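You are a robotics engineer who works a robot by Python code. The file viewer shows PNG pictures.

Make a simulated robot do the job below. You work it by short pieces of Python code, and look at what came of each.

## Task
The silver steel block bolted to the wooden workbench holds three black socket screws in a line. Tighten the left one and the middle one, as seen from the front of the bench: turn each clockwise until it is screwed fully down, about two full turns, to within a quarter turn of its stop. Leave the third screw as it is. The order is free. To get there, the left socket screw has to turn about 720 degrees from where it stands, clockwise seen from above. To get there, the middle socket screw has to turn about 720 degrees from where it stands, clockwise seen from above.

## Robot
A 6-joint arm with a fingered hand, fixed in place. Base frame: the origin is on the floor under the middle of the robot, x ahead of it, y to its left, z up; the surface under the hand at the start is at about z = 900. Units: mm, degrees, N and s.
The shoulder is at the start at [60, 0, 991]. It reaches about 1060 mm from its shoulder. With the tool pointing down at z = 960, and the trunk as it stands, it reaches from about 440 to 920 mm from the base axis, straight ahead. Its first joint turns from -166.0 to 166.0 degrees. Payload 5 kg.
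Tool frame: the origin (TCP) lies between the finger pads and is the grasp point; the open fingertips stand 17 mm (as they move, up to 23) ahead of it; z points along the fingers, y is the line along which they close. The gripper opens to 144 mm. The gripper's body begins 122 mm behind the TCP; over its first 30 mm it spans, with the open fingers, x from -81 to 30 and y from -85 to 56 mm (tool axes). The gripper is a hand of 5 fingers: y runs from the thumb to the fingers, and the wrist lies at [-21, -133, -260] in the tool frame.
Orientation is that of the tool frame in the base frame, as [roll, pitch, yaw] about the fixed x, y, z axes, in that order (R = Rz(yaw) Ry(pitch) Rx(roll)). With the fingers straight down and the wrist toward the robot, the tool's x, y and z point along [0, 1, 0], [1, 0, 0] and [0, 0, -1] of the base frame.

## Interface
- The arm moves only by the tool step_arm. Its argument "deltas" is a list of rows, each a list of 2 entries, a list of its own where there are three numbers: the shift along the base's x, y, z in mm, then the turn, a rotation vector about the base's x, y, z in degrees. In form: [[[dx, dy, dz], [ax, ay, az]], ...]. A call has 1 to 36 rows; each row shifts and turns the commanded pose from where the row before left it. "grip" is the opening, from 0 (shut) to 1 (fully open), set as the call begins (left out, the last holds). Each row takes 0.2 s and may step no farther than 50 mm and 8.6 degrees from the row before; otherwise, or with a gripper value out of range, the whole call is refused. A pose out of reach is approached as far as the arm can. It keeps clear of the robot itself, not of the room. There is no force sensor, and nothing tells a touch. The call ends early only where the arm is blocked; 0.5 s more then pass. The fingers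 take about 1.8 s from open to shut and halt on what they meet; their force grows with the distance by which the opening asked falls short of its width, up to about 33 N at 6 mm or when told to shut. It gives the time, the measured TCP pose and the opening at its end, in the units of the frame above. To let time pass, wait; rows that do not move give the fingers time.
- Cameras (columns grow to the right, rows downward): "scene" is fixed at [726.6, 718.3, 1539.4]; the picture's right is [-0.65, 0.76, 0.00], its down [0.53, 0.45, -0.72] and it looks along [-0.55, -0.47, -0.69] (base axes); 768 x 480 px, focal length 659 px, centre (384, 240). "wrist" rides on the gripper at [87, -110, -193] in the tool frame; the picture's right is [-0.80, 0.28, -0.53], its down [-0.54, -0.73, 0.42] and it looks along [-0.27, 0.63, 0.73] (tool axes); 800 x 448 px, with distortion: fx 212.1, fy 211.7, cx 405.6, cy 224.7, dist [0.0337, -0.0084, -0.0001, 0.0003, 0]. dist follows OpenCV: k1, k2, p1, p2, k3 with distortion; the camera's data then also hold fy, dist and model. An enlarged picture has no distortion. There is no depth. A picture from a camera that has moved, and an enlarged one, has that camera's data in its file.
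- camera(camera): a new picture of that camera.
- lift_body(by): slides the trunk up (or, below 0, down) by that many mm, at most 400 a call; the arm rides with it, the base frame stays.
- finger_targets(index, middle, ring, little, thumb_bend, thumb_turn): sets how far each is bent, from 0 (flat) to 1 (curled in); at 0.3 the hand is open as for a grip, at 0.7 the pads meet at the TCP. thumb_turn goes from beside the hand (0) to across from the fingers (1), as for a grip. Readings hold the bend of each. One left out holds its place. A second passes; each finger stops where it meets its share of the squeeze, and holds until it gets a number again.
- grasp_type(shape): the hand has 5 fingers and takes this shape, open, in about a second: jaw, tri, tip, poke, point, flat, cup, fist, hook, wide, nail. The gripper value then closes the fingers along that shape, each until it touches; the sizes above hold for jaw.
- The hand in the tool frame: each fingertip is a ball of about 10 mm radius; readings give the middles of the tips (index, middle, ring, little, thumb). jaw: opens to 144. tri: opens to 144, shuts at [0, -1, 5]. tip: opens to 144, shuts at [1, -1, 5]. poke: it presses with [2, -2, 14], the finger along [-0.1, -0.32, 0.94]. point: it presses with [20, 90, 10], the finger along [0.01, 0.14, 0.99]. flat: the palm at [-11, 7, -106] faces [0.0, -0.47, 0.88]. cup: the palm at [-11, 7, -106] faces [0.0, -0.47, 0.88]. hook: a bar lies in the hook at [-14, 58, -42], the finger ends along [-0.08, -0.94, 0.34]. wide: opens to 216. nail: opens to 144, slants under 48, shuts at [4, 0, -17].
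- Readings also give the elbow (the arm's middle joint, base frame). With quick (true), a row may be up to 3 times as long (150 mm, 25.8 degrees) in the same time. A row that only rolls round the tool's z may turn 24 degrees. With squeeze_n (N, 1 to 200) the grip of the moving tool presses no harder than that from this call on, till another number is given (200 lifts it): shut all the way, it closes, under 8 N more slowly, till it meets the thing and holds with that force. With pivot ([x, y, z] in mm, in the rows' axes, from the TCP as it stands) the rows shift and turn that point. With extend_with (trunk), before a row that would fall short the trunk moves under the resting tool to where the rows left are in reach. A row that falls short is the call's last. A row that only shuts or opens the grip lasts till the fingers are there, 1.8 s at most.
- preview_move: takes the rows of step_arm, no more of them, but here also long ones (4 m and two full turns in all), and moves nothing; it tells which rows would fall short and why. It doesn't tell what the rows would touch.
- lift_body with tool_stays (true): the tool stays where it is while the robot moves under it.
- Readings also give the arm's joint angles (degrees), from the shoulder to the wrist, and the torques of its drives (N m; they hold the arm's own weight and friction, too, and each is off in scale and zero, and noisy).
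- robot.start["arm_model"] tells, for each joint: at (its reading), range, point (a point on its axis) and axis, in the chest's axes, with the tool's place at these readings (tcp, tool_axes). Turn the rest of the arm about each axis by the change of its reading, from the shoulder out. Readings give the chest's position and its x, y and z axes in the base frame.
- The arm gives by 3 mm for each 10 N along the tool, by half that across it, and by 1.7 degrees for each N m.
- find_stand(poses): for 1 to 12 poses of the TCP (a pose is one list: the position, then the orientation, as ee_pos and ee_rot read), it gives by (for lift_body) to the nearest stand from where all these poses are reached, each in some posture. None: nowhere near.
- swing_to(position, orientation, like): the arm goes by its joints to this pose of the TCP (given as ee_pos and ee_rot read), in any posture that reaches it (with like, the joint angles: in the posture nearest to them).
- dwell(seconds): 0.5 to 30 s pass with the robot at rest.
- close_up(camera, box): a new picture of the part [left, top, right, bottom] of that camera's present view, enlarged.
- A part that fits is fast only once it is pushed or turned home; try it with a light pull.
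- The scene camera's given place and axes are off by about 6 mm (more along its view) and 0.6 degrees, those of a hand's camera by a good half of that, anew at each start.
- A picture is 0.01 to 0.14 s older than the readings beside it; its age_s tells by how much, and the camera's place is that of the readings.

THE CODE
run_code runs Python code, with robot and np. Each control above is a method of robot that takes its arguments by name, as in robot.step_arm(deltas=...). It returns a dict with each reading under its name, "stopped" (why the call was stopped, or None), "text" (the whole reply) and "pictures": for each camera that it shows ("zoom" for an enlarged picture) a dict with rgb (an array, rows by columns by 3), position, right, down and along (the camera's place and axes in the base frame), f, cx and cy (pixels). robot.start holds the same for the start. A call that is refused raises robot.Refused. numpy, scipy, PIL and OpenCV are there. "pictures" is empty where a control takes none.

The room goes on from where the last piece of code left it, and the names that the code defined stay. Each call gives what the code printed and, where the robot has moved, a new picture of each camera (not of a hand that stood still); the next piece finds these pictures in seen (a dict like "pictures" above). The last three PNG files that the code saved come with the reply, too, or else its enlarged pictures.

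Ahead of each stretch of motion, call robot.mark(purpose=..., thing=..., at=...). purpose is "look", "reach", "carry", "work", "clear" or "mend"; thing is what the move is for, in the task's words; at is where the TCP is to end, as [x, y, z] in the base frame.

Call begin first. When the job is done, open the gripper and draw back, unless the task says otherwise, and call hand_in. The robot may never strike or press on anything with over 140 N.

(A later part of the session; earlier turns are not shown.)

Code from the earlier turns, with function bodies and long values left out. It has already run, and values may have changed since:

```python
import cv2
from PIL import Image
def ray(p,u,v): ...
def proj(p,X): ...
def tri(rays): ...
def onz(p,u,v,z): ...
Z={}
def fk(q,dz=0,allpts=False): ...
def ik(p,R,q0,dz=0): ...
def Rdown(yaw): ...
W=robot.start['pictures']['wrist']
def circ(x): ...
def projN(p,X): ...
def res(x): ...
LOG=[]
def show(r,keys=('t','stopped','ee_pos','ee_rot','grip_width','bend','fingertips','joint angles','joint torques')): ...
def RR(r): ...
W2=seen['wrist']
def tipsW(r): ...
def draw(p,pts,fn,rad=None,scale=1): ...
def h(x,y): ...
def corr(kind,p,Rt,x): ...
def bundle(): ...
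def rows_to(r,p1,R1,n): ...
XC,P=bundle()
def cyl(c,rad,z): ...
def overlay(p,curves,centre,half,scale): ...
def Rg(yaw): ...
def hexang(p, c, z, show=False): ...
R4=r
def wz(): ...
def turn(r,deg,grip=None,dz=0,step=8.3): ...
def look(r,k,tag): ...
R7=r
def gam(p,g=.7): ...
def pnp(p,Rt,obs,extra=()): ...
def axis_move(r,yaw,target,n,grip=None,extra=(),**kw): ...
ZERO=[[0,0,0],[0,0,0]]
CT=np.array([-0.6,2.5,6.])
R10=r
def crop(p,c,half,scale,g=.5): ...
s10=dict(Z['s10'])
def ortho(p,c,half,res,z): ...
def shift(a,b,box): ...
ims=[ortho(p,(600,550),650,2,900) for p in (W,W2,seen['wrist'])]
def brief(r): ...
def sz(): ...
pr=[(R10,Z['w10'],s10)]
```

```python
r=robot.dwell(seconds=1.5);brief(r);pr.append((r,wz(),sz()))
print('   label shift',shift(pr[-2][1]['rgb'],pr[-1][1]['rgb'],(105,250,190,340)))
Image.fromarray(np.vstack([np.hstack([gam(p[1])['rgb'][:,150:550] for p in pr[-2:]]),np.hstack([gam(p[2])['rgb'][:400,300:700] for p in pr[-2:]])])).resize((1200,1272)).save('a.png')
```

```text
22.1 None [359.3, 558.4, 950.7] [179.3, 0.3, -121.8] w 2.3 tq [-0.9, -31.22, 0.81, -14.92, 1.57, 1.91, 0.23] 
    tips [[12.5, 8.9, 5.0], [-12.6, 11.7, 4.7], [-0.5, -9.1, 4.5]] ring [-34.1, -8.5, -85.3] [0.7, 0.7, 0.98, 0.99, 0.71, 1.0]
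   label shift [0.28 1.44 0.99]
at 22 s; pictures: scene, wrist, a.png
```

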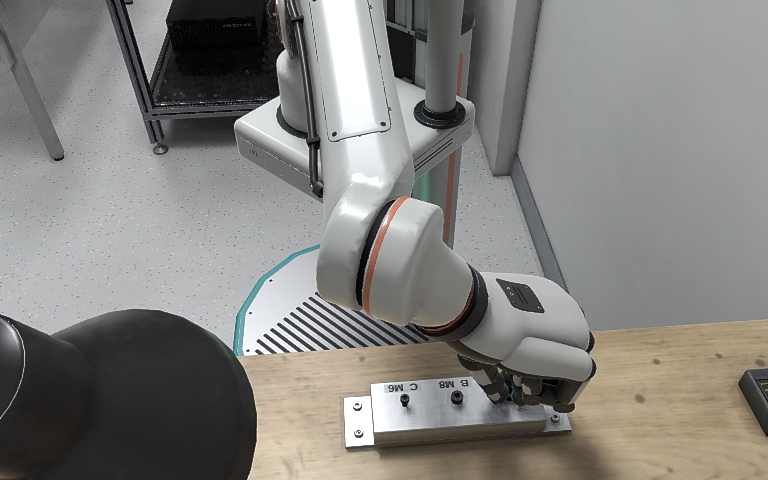

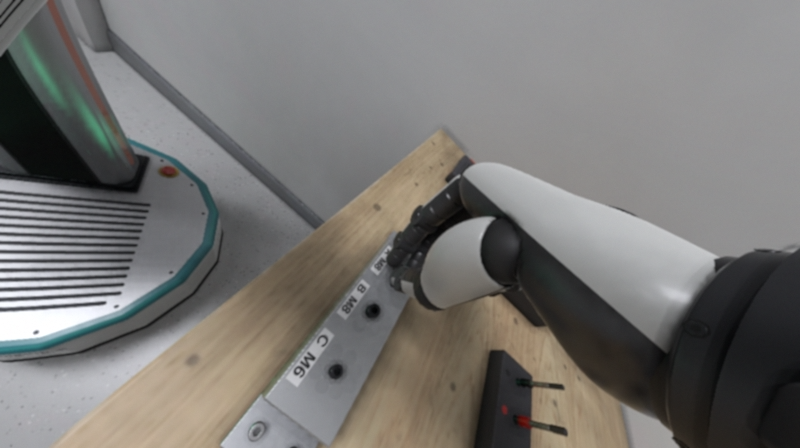

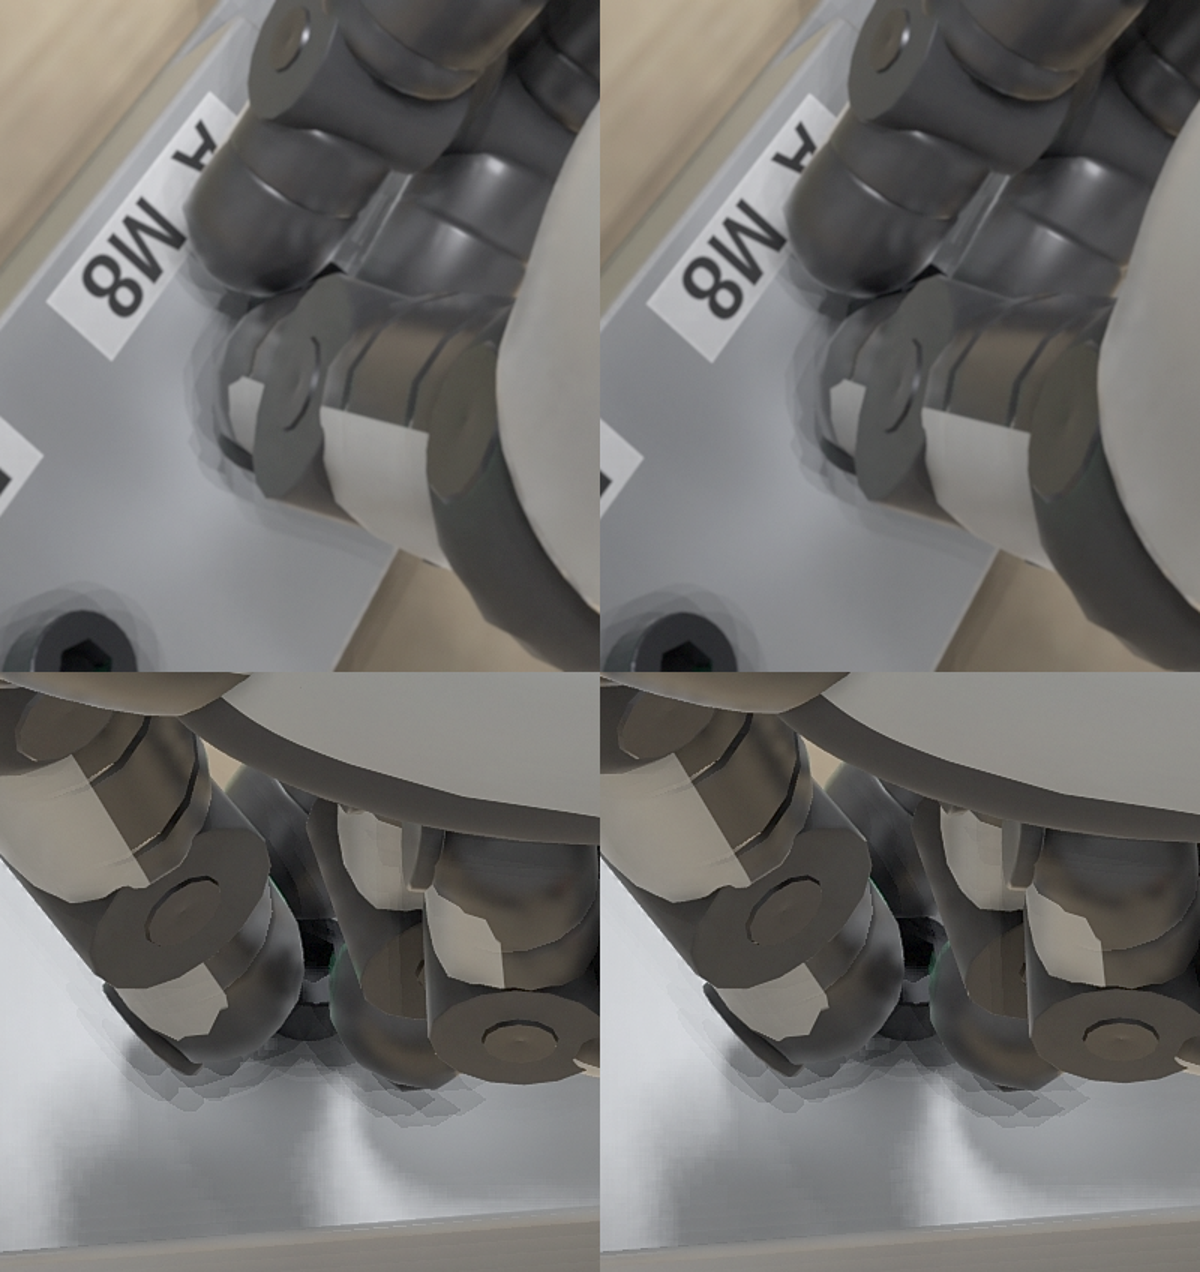

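```python
for dz in (4,7):
    r=robot.step_arm(deltas=[[[0,0,dz],[0,0,0]],ZERO,ZERO,ZERO]);brief(r);pr.append((r,wz(),sz()))
    print('   label shift',shift(pr[-2][1]['rgb'],pr[-1][1]['rgb'],(105,260,185,350)))
    print('   index shift',shift(pr[-2][1]['rgb'],pr[-1][1]['rgb'],(305,5,400,125)),'thumb',shift(pr[-2][1]['rgb'],pr[-1][1]['rgb'],(325,210,440,330)))
Image.fromarray(np.vstack([np.hstack([gam(p[1])['rgb'][:,150:550] for p in pr[-3:]]),np.hstack([gam(p[2])['rgb'][:400,300:700] for p in pr[-3:]])])).resize((1800,1272)).save('a.png')
```

```text
23.4 None [358.5, 559.0, 953.6] [179.2, 0.2, -121.9] w 1.0 tq [1.21, -32.3, 0.93, -15.5, 1.34, 1.34, 0.14] 
    tips [[12.5, 8.9, 5.0], [-13.6, 10.6, 4.7], [0.3, -5.3, 1.7]] ring [-34.7, -8.0, -88.3] [0.7, 0.7, 1.0, 1.0, 0.72, 1.0]
   label shift [-12.08  15.85   1.  ]
   index shift [-0.15  4.7   0.99] thumb [  3.52 -17.75   0.96]
24.5 None [358.1, 559.5, 960.7] [179.2, 0.2, -121.9] w 0.2 tq [0.95, -31.89, 0.79, -16.88, 1.32, 1.53, 0.04] 
    tips [[12.5, 8.9, 5.0], [-11.7, 9.2, 4.0], [0.2, -3.4, 1.8]] ring [-36.0, -5.7, -92.7] [0.7, 0.71, 1.0, 1.0, 0.71, 1.0]
   label shift [-15.64   4.95   0.99]
   index shift [-2.95  0.67  0.99] thumb [ 3.   -9.96  0.99]
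at 25 s; pictures: scene, wrist, a.png
```

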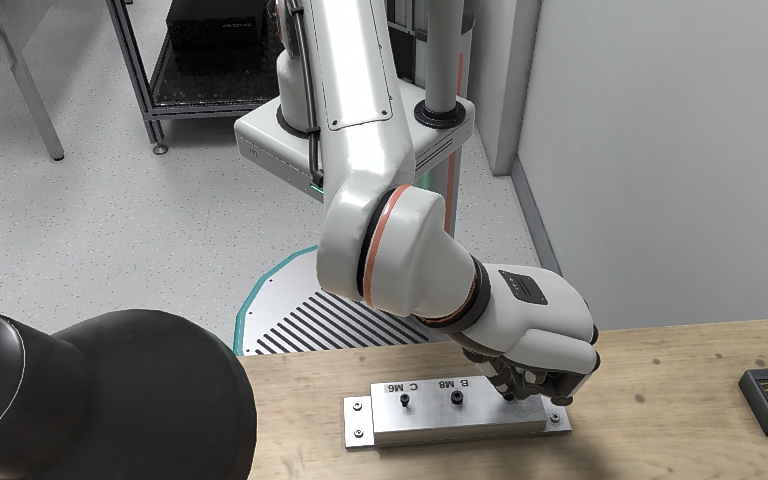

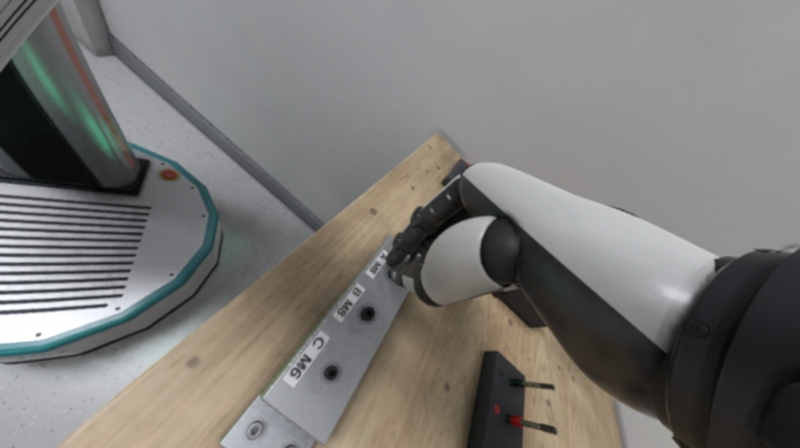

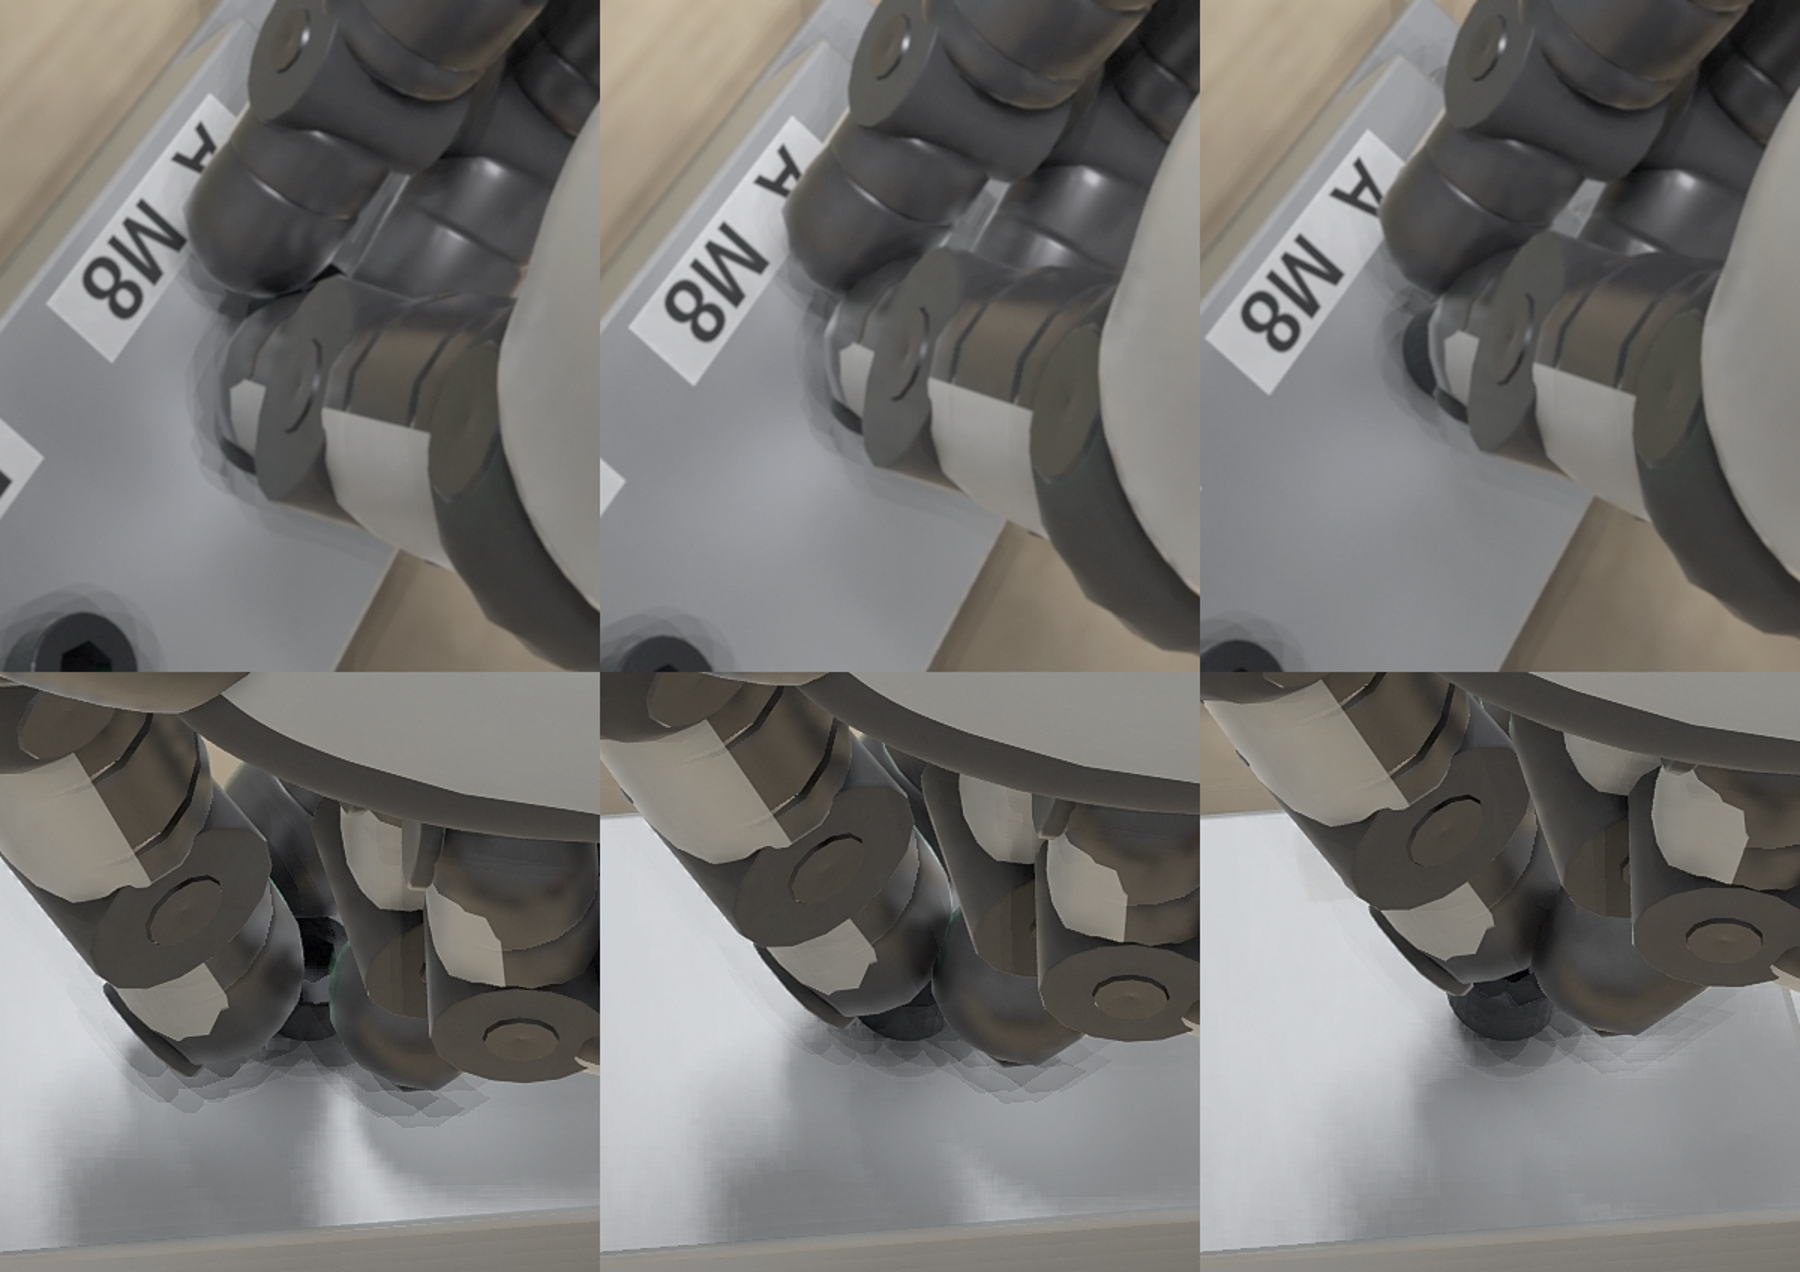

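```python
robot.mark(purpose='mend',thing='left socket screw',at=[361,559,946])
piv=[float(v) for v in RR(r)@CT]
rows=[[[0,0,0],[0,0,8.3]]]*3+[[[0,0,-9],[0,0,0]],[[0,0,-8.5],[0,0,0]]]
r=robot.step_arm(deltas=rows,pivot=piv,grip=0.17);brief(r);look(r,'A','11');R11=r
def intool(p,uv,Rt,ee,zt):
    # point of a wrist picture on the plane z_tool=zt, by the camera's mount alone
    q=corr('w',p,Rt,XC);o,d=ray(q,*uv);o=np.array([87.3,-110,-193.7])+XC[:3];d=Rt.T@d
    return o+d*(zt-o[2])/d[2]
```

```text
26.0 None [361.6, 560.4, 947.5] [179.6, 0.2, -97.1] w 25.6 tq [0.49, -29.19, 1.11, -12.48, 0.94, 1.16, 0.04] 
    tips [[13.0, 21.4, 5.4], [-12.2, 21.9, 5.5], [0.4, -24.0, 3.4]] ring [-35.0, -9.6, -78.8] [0.63, 0.63, 0.95, 0.96, 0.63, 1.0]
hex wrist (np.float32(15.540172), np.float64(40.0), array([-0.9, -0.9])) scene (np.float32(44.939964), np.float64(41.0), array([-0.1,  0.2]))
axis [359.2 561.3 941.5] tips z [942.2 942.2 943.9]
at 26 s; pictures: scene, wrist, a.png
```

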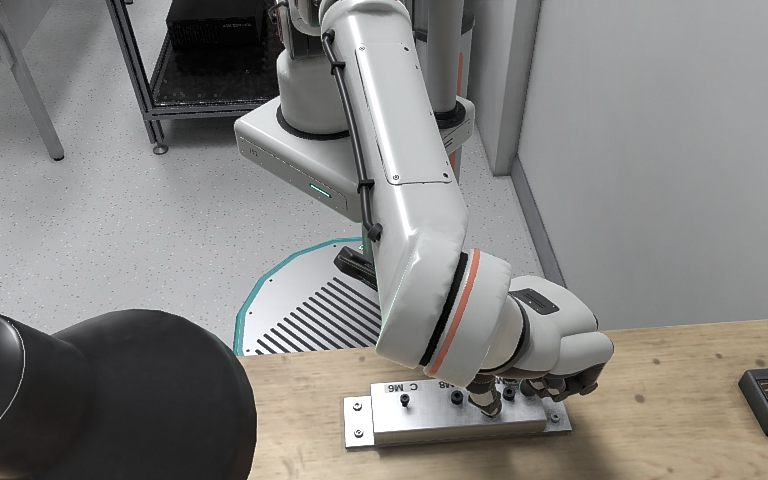

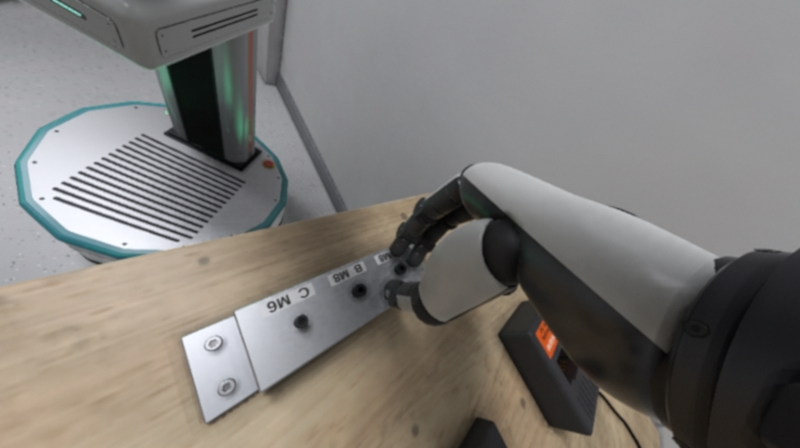

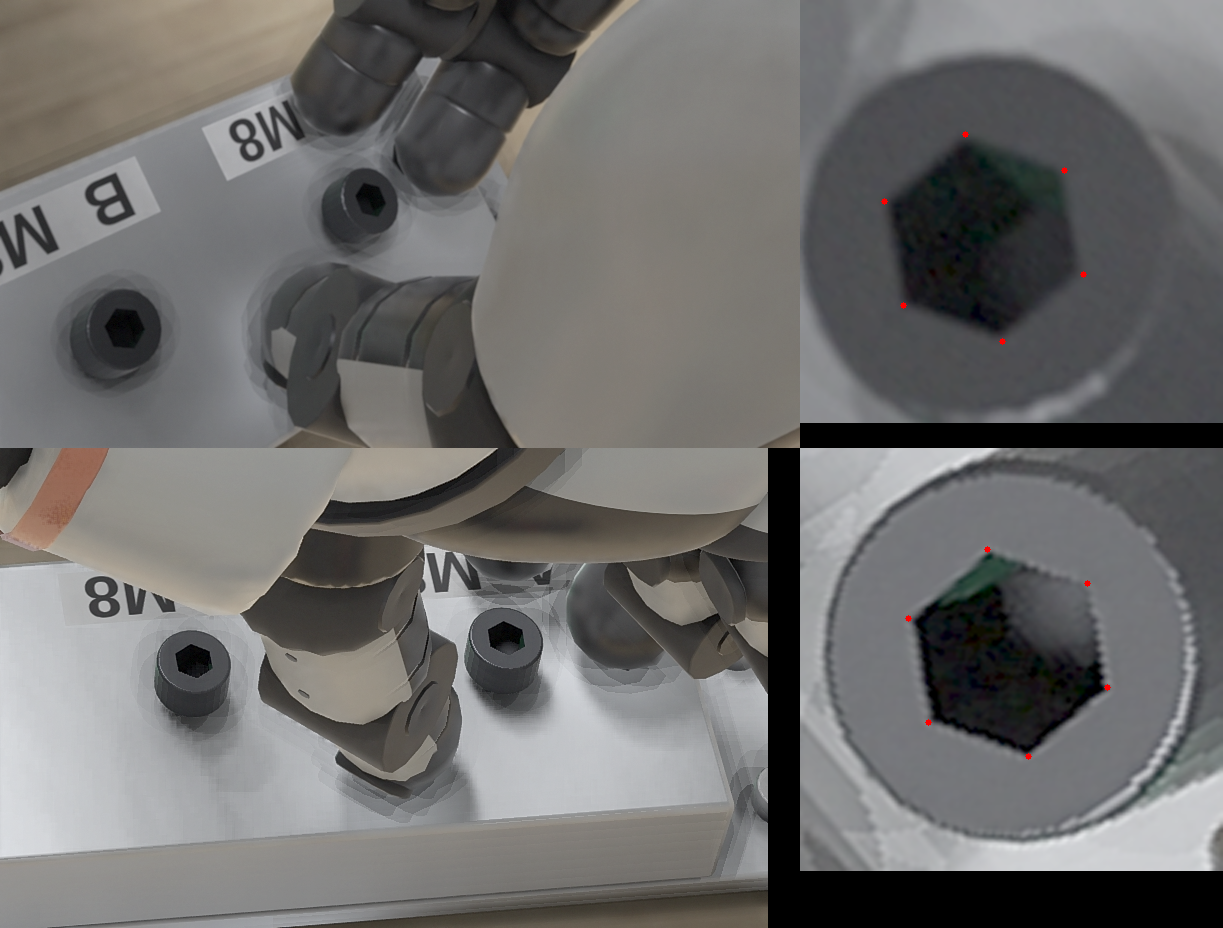

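```python
print('head in tool',intool(Z['w11'],(370,199),RR(R11),None,6.5),'idx',intool(Z['w11'],(345,82),RR(R11),None,5.5),'mid',intool(Z['w11'],(448,144),RR(R11),None,5.5))
CT=np.array([-0.3,3.8,6.])
robot.mark(purpose='work',thing='left socket screw',at=[357,564,946])
r=robot.step_arm(deltas=[ZERO],grip=0.0,squeeze_n=20);brief(r);pr=[(r,wz(),sz())]
for i in range(2):
    r=turn(r,-33);brief(r);pr.append((r,wz(),sz()))
def strip(pr,fn='a.png'):
    Image.fromarray(np.vstack([np.hstack([gam(p[1])['rgb'][:,150:550] for p in pr]),np.hstack([gam(p[2])['rgb'][:400,300:700] for p in pr])])).resize((int(600*len(pr)),1272)).save(fn)
strip(pr)
```

```text
head in tool [-0.44914051  4.0835411   6.5       ] idx [13.04599754 22.7805403   5.5       ] mid [-12.20230503  23.32380292   5.5       ]
28.1 None [364.8, 560.5, 947.4] [179.2, 0.3, -97.4] w 3.7 tq [-3.1, -28.04, 0.54, -9.63, 1.78, 2.9, 0.35] 
    tips [[10.7, -1.5, 1.0], [-13.3, 10.1, 2.2], [0.1, -4.0, 1.7]] ring [-35.4, -9.8, -85.9] [0.73, 0.71, 0.99, 1.0, 0.71, 1.0]
29.4 None [361.5, 557.4, 946.1] [179.2, -0.1, -130.3] w 1.9 tq [-1.47, -26.26, 0.14, -13.51, 2.46, 0.69, -0.14] 
    tips [[10.3, -1.9, 1.0], [-12.9, 13.4, 4.4], [-2.5, -9.0, 3.1]] ring [-34.9, -9.4, -85.3] [0.73, 0.69, 0.98, 0.99, 0.7, 1.0]
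30.7 None [358.4, 555.5, 946.3] [179.3, -0.3, -163.2] w 1.0 tq [-0.77, -24.3, 0.6, -16.14, 1.44, -0.48, 0.02] 
    tips [[9.6, -3.0, 1.7], [-13.4, 12.7, 3.9], [-3.6, -7.7, 3.0]] ring [-35.5, -9.3, -87.6] [0.73, 0.7, 0.99, 1.0, 0.71, 1.0]
at 31 s; pictures: scene, wrist, a.png
```

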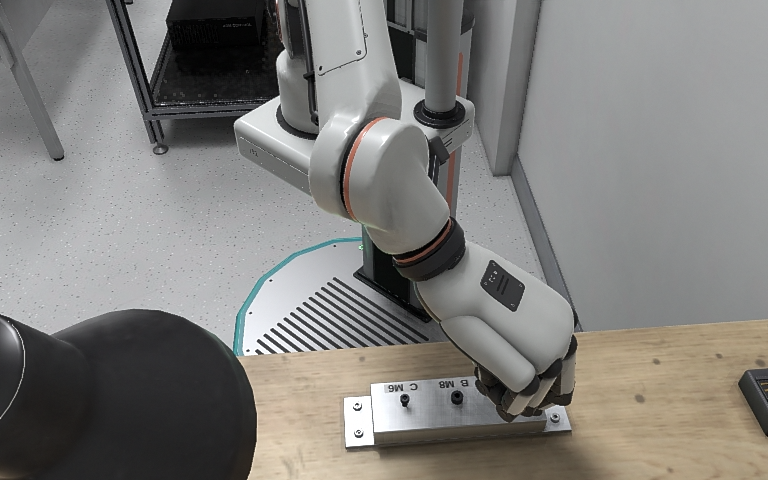

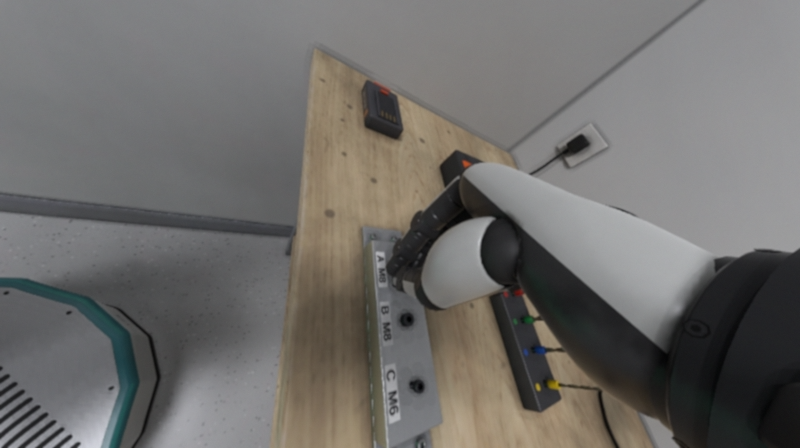

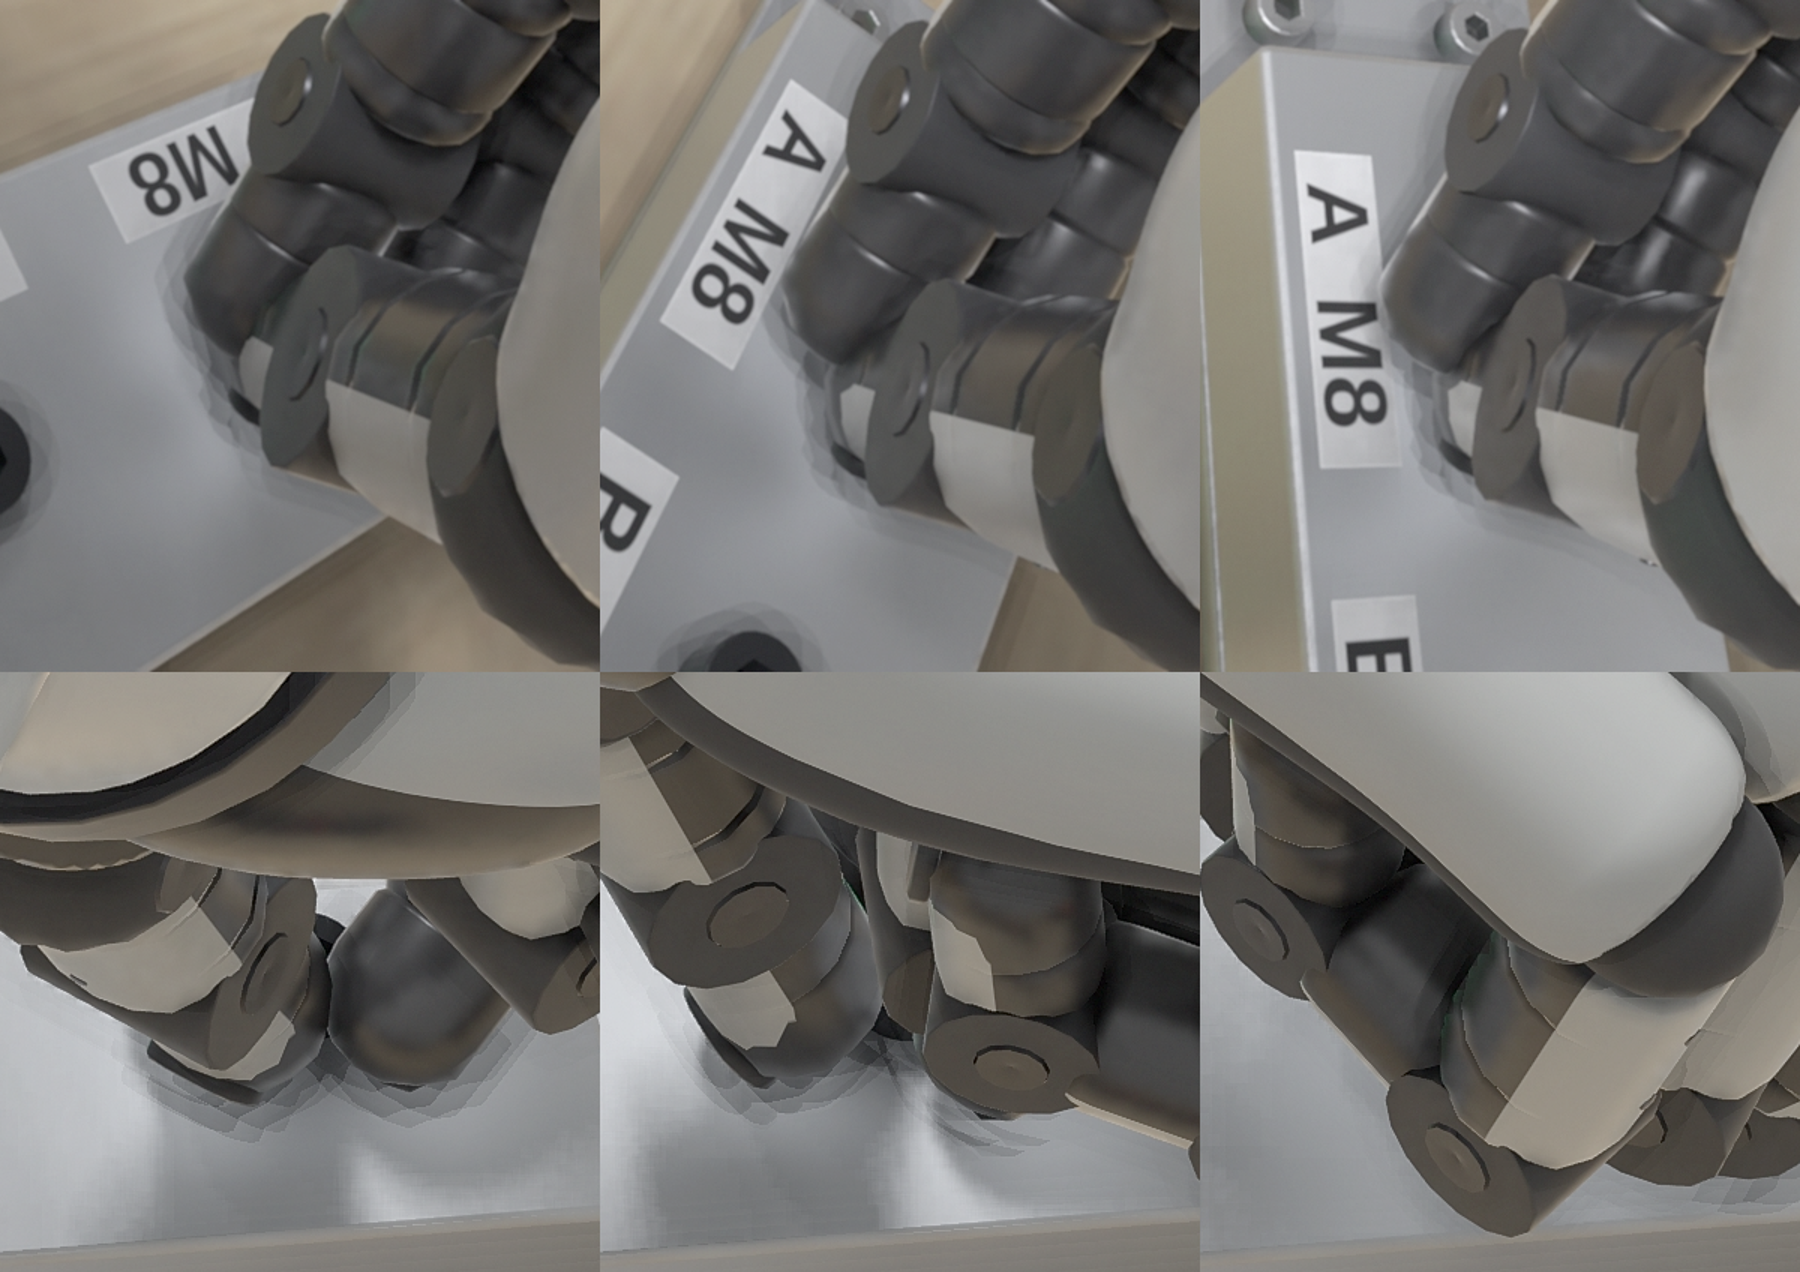

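```python
robot.mark(purpose='mend',thing='left socket screw',at=[358,556,947])
r=robot.step_arm(deltas=[ZERO],grip=0.17);brief(r);look(r,'A','12');R12=r
```

```text
32.2 None [358.1, 557.4, 947.3] [179.3, 0.1, -163.2] w 32.8 tq [0.92, -23.56, 0.66, -14.26, 0.96, -0.01, -0.02] 
    tips [[12.1, 27.2, 5.9], [-12.3, 23.5, 6.1], [2.8, -27.9, 3.4]] ring [-35.1, -10.4, -78.6] [0.6, 0.63, 0.95, 0.97, 0.6, 1.0]
hex wrist (np.float32(12.557961), np.float64(54.0), array([-1.9,  1.8])) scene (np.float32(15.007885), np.float64(25.0), array([-0.1, -0.7]))
axis [357.3 561.2 941.3] tips z [941.7 941.5 943.6]
at 32 s; pictures: scene, wrist, a.png
```

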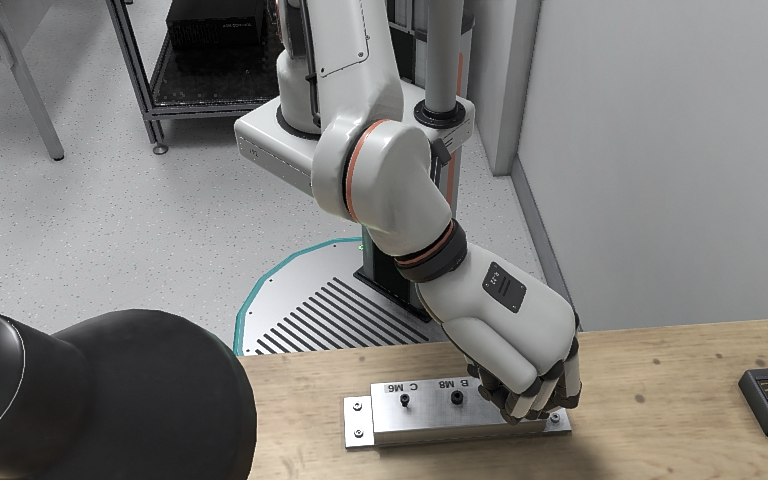

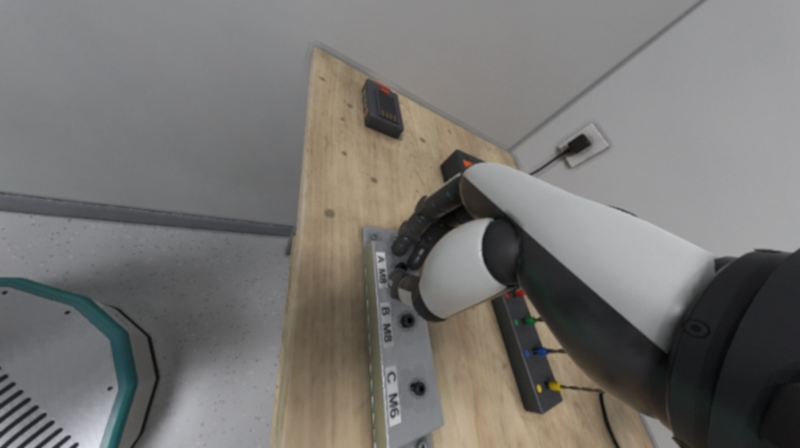

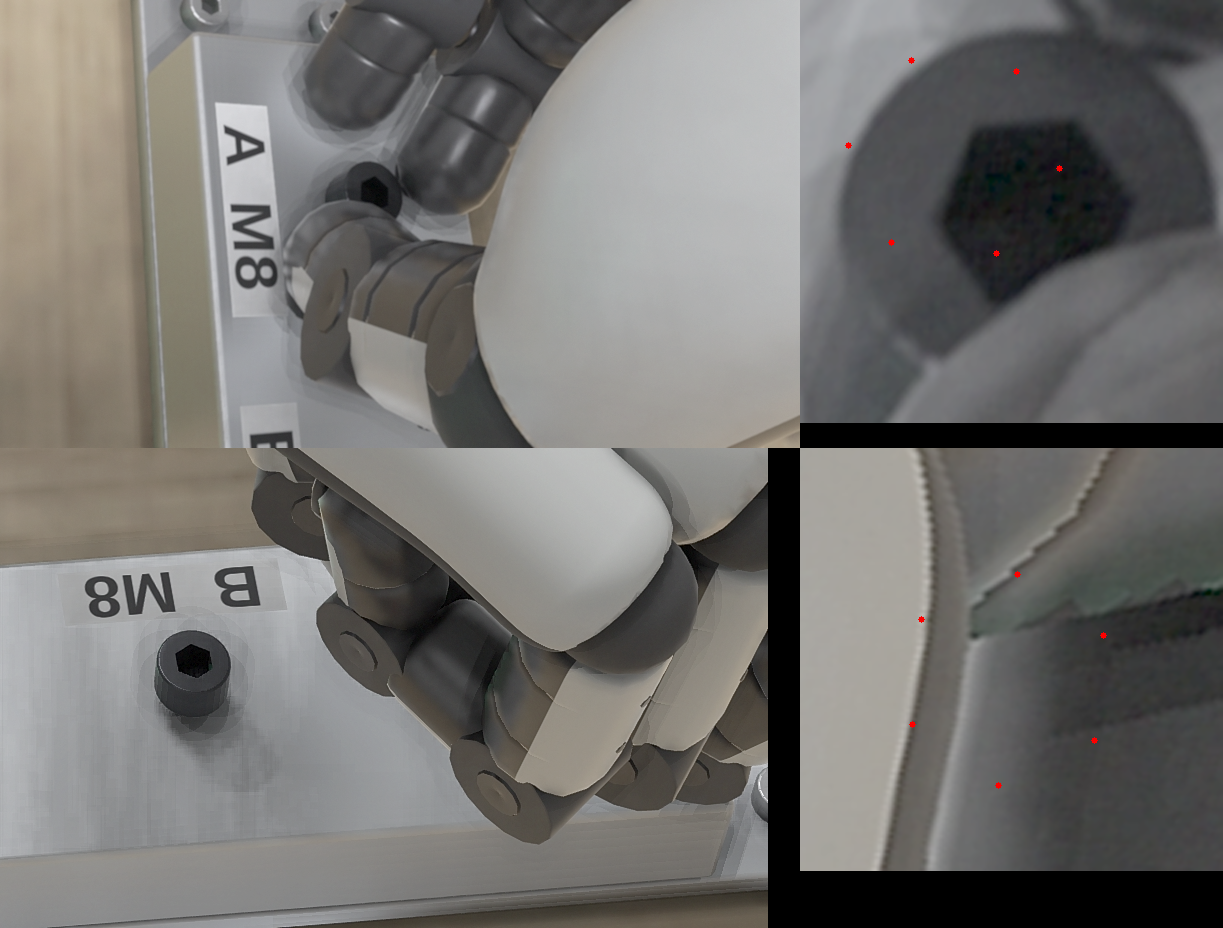

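```python
r=robot.dwell(seconds=0.6);brief(r);look(r,'A','13');R13=r
```

```text
33.0 None [357.3, 558.5, 946.3] [179.2, 0.0, -163.2] w 19.9 tq [0.63, -25.2, 0.95, -14.99, 0.69, 0.04, 0.11] 
    tips [[11.5, 21.0, 4.5], [-12.1, 17.4, 3.7], [1.1, -10.9, 1.5]] ring [-34.6, -9.1, -88.5] [0.65, 0.67, 1.0, 1.0, 0.66, 1.0]
hex wrist (np.float32(5.455511), np.float64(20.0), array([0.6, 2. ])) scene (np.float32(14.685566), np.float64(14.0), array([-0.8, -2. ]))
axis [356.5 562.3 940.4] tips z [942.1 942.8 944.6]
at 33 s; pictures: scene, wrist, a.png
```

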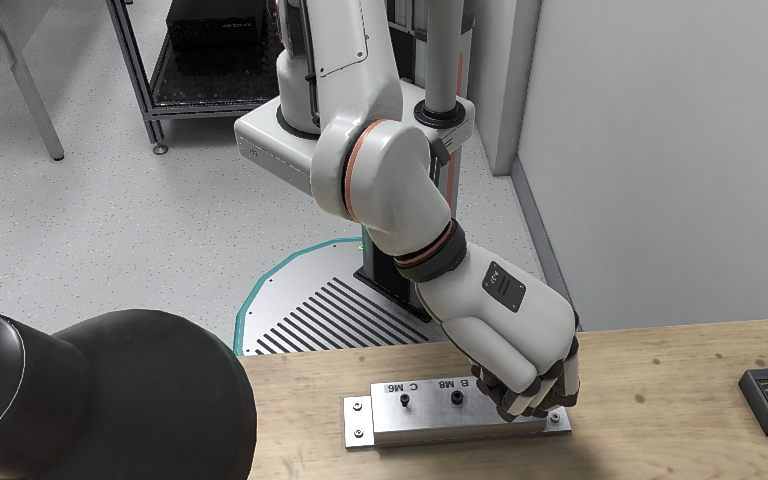

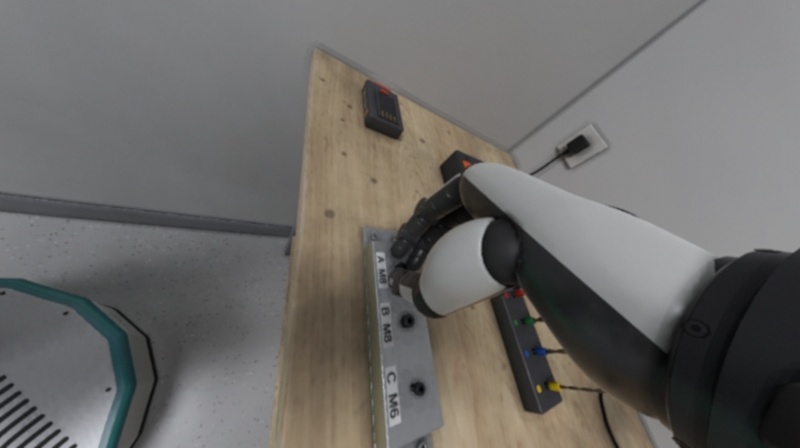

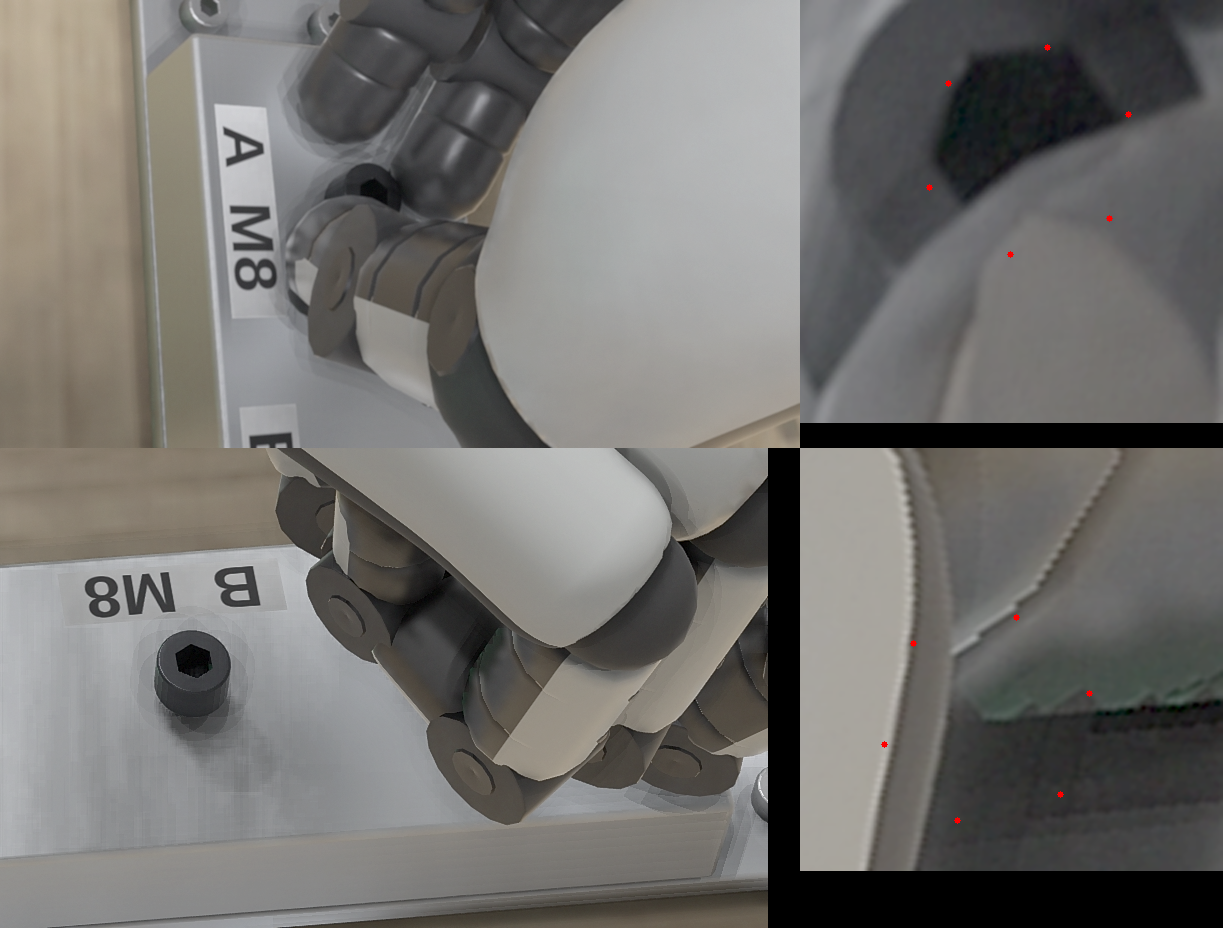

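```python
r=robot.step_arm(deltas=[[[0,0,5],[0,0,0]],ZERO,ZERO,ZERO],grip=0.22);brief(r);look(r,'A','14');R14=r
def headpos(p,Rt,zt=None):
    # centre of the socket in the wrist enlargement, near the grip
    G=cv2.GaussianBlur(p['rgb'].astype(np.float32).mean(2),(0,0),1.2)
    sub=cv2.blur(G,(17,17))[160:250,325:410];y,x=np.unravel_index(sub.argmin(),sub.shape);x+=325;y+=160
    w=G[y-17:y+18,x-17:x+18];th=(np.percentile(w,15)+np.percentile(w,65))/2
    m=(w<th+2).astype(np.uint8);n,l=cv2.connectedComponents(m);m=l==l[17,17]
    ys,xs=np.nonzero(m);return xs.mean()+x-17,ys.mean()+y-17
for t,rr in (('11',R11),('14',R14),('7',R7),('4',R4)):
    uv=headpos(Z['w'+t],RR(rr));print(t,np.round(uv,1),[intool(Z['w'+t],uv,RR(rr),None,z).round(1) for z in (5,7,9)])
```

```text
34.2 None [357.4, 557.8, 948.8] [179.4, 0.0, -163.2] w 31.2 tq [1.45, -27.86, 1.04, -16.71, 1.14, 0.11, 0.11] 
    tips [[13.4, 25.5, 6.8], [-13.2, 26.3, 6.5], [-0.3, -26.4, 3.8]] ring [-35.1, -8.8, -79.9] [0.61, 0.61, 0.95, 0.96, 0.61, 1.0]
hex wrist (np.float32(17.419476), np.float64(4.0), array([-0.8,  0.9])) scene (np.float32(8.914813), np.float64(34.0), array([-1.2, -0.5]))
axis [356.6 561.6 942.8] tips z [942.3 942.6 944.7]
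11 [370.1 198.4] [array([0.2, 3.3, 5. ]), array([-0.6,  4.5,  7. ]), array([-1.5,  5.6,  9. ])]
14 [362.4 198. ] [array([0.6, 3.4, 5. ]), array([-0.2,  4.6,  7. ]), array([-1.1,  5.7,  9. ])]
7 [356.5 207.3] [array([1.1, 0.4, 5. ]), array([0.3, 1.6, 7. ]), array([-0.6,  2.7,  9. ])]
4 [367.7 204.1] [array([-0.2,  2.9,  5. ]), array([-1.1,  4. ,  7. ]), array([-1.9,  5.1,  9. ])]
at 34 s; pictures: scene, wrist, a.png
```

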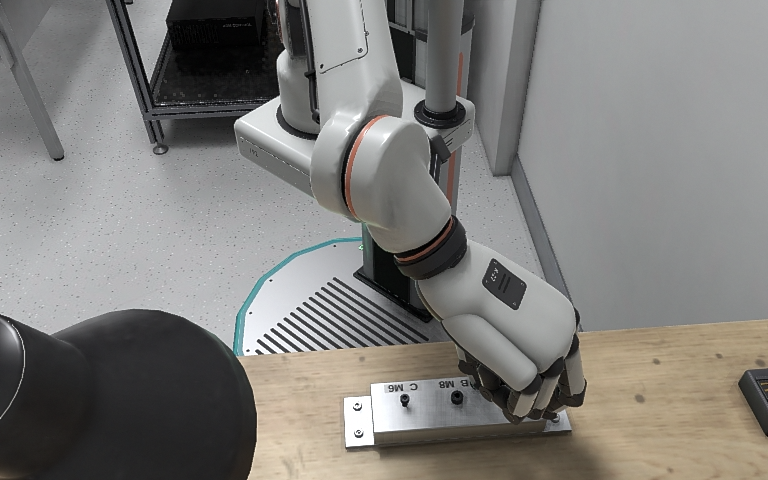

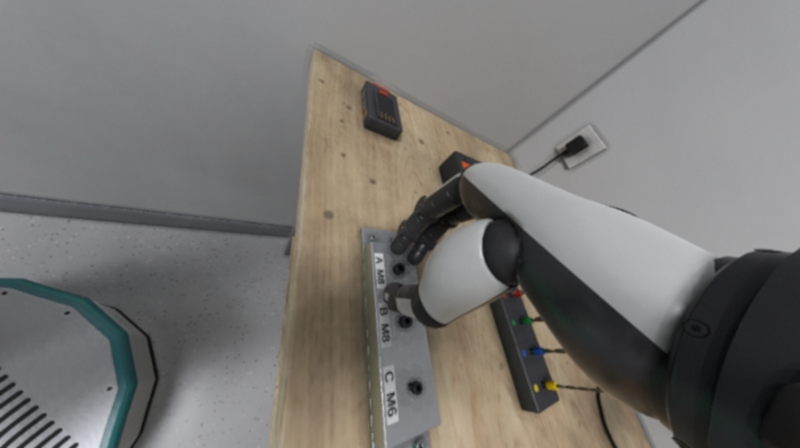

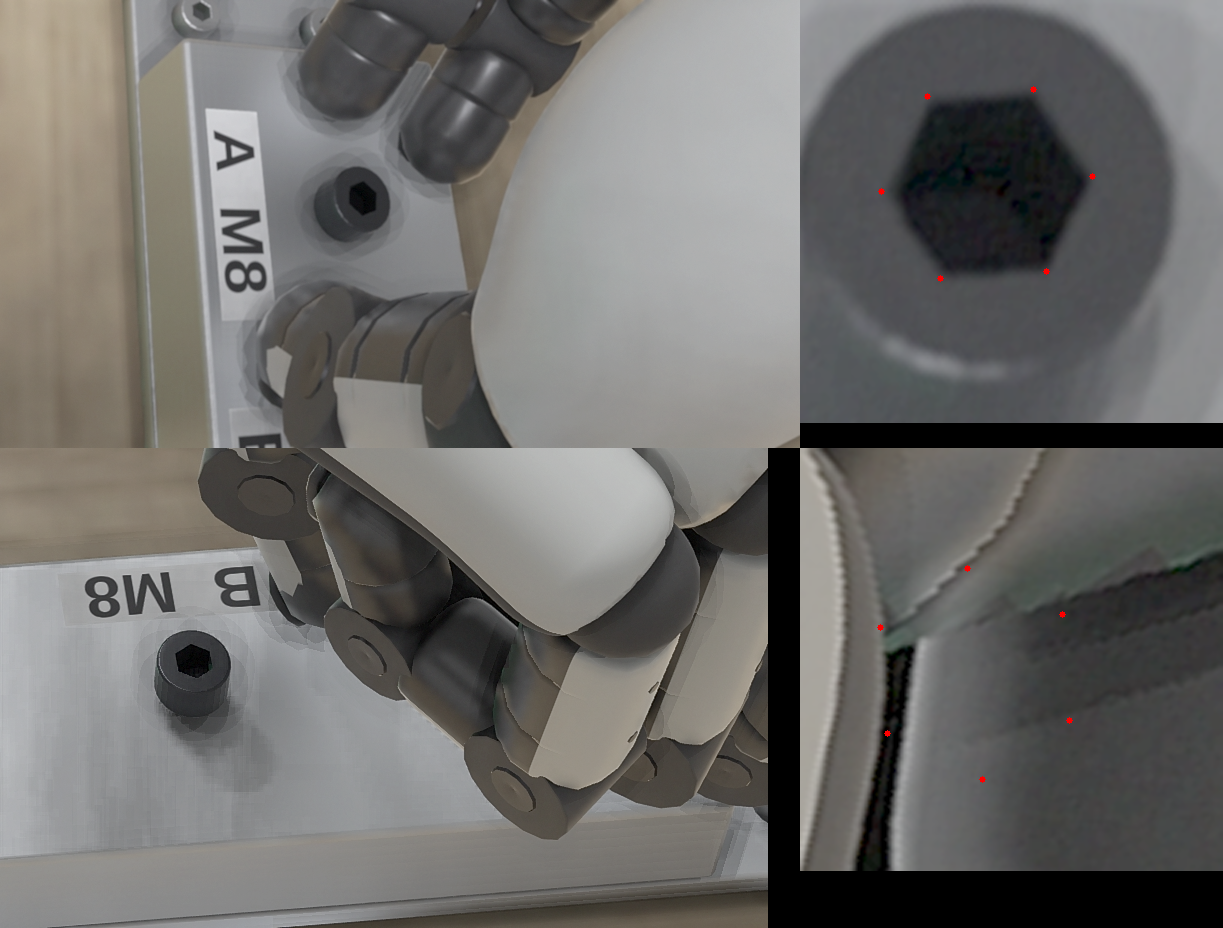

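```python
CT=np.array([-0.4,3.0,6.])
robot.mark(purpose='work',thing='left socket screw',at=[357,564,946])
d=RR(r)@[0,1.7,0];d[2]=0
r=robot.step_arm(deltas=[[list(d),[0,0,0]],ZERO,[[0,0,-2],[0,0,0]],[[0,0,-2],[0,0,0]],ZERO,ZERO,ZERO],grip=0.0,squeeze_n=15);brief(r);pr=[(r,wz(),sz())]
r=turn(r,-91);brief(r);pr.append((r,wz(),sz()))
strip(pr)
```

```text
36.1 None [357.5, 558.7, 948.3] [179.4, 0.1, -163.2] w 0.0 tq [0.92, -24.01, 0.56, -13.57, 0.96, -0.23, 0.06] 
    tips [[12.7, 3.7, 3.8], [-12.8, 8.8, 4.9], [-1.5, -9.5, 4.8]] ring [-35.6, -9.7, -82.5] [0.71, 0.7, 0.97, 0.98, 0.7, 1.0]
39.0 None [354.7, 561.7, 950.1] [179.1, -0.2, 105.9] w 0.0 tq [-0.05, -19.93, 0.97, -12.53, -0.66, -1.21, 0.34] 
    tips [[10.8, 0.8, 3.0], [-13.5, 7.4, 4.1], [-1.2, -8.7, 2.9]] ring [-35.1, -8.0, -86.2] [0.72, 0.71, 0.98, 0.99, 0.71, 1.0]
at 39 s; pictures: scene, wrist, a.png
```

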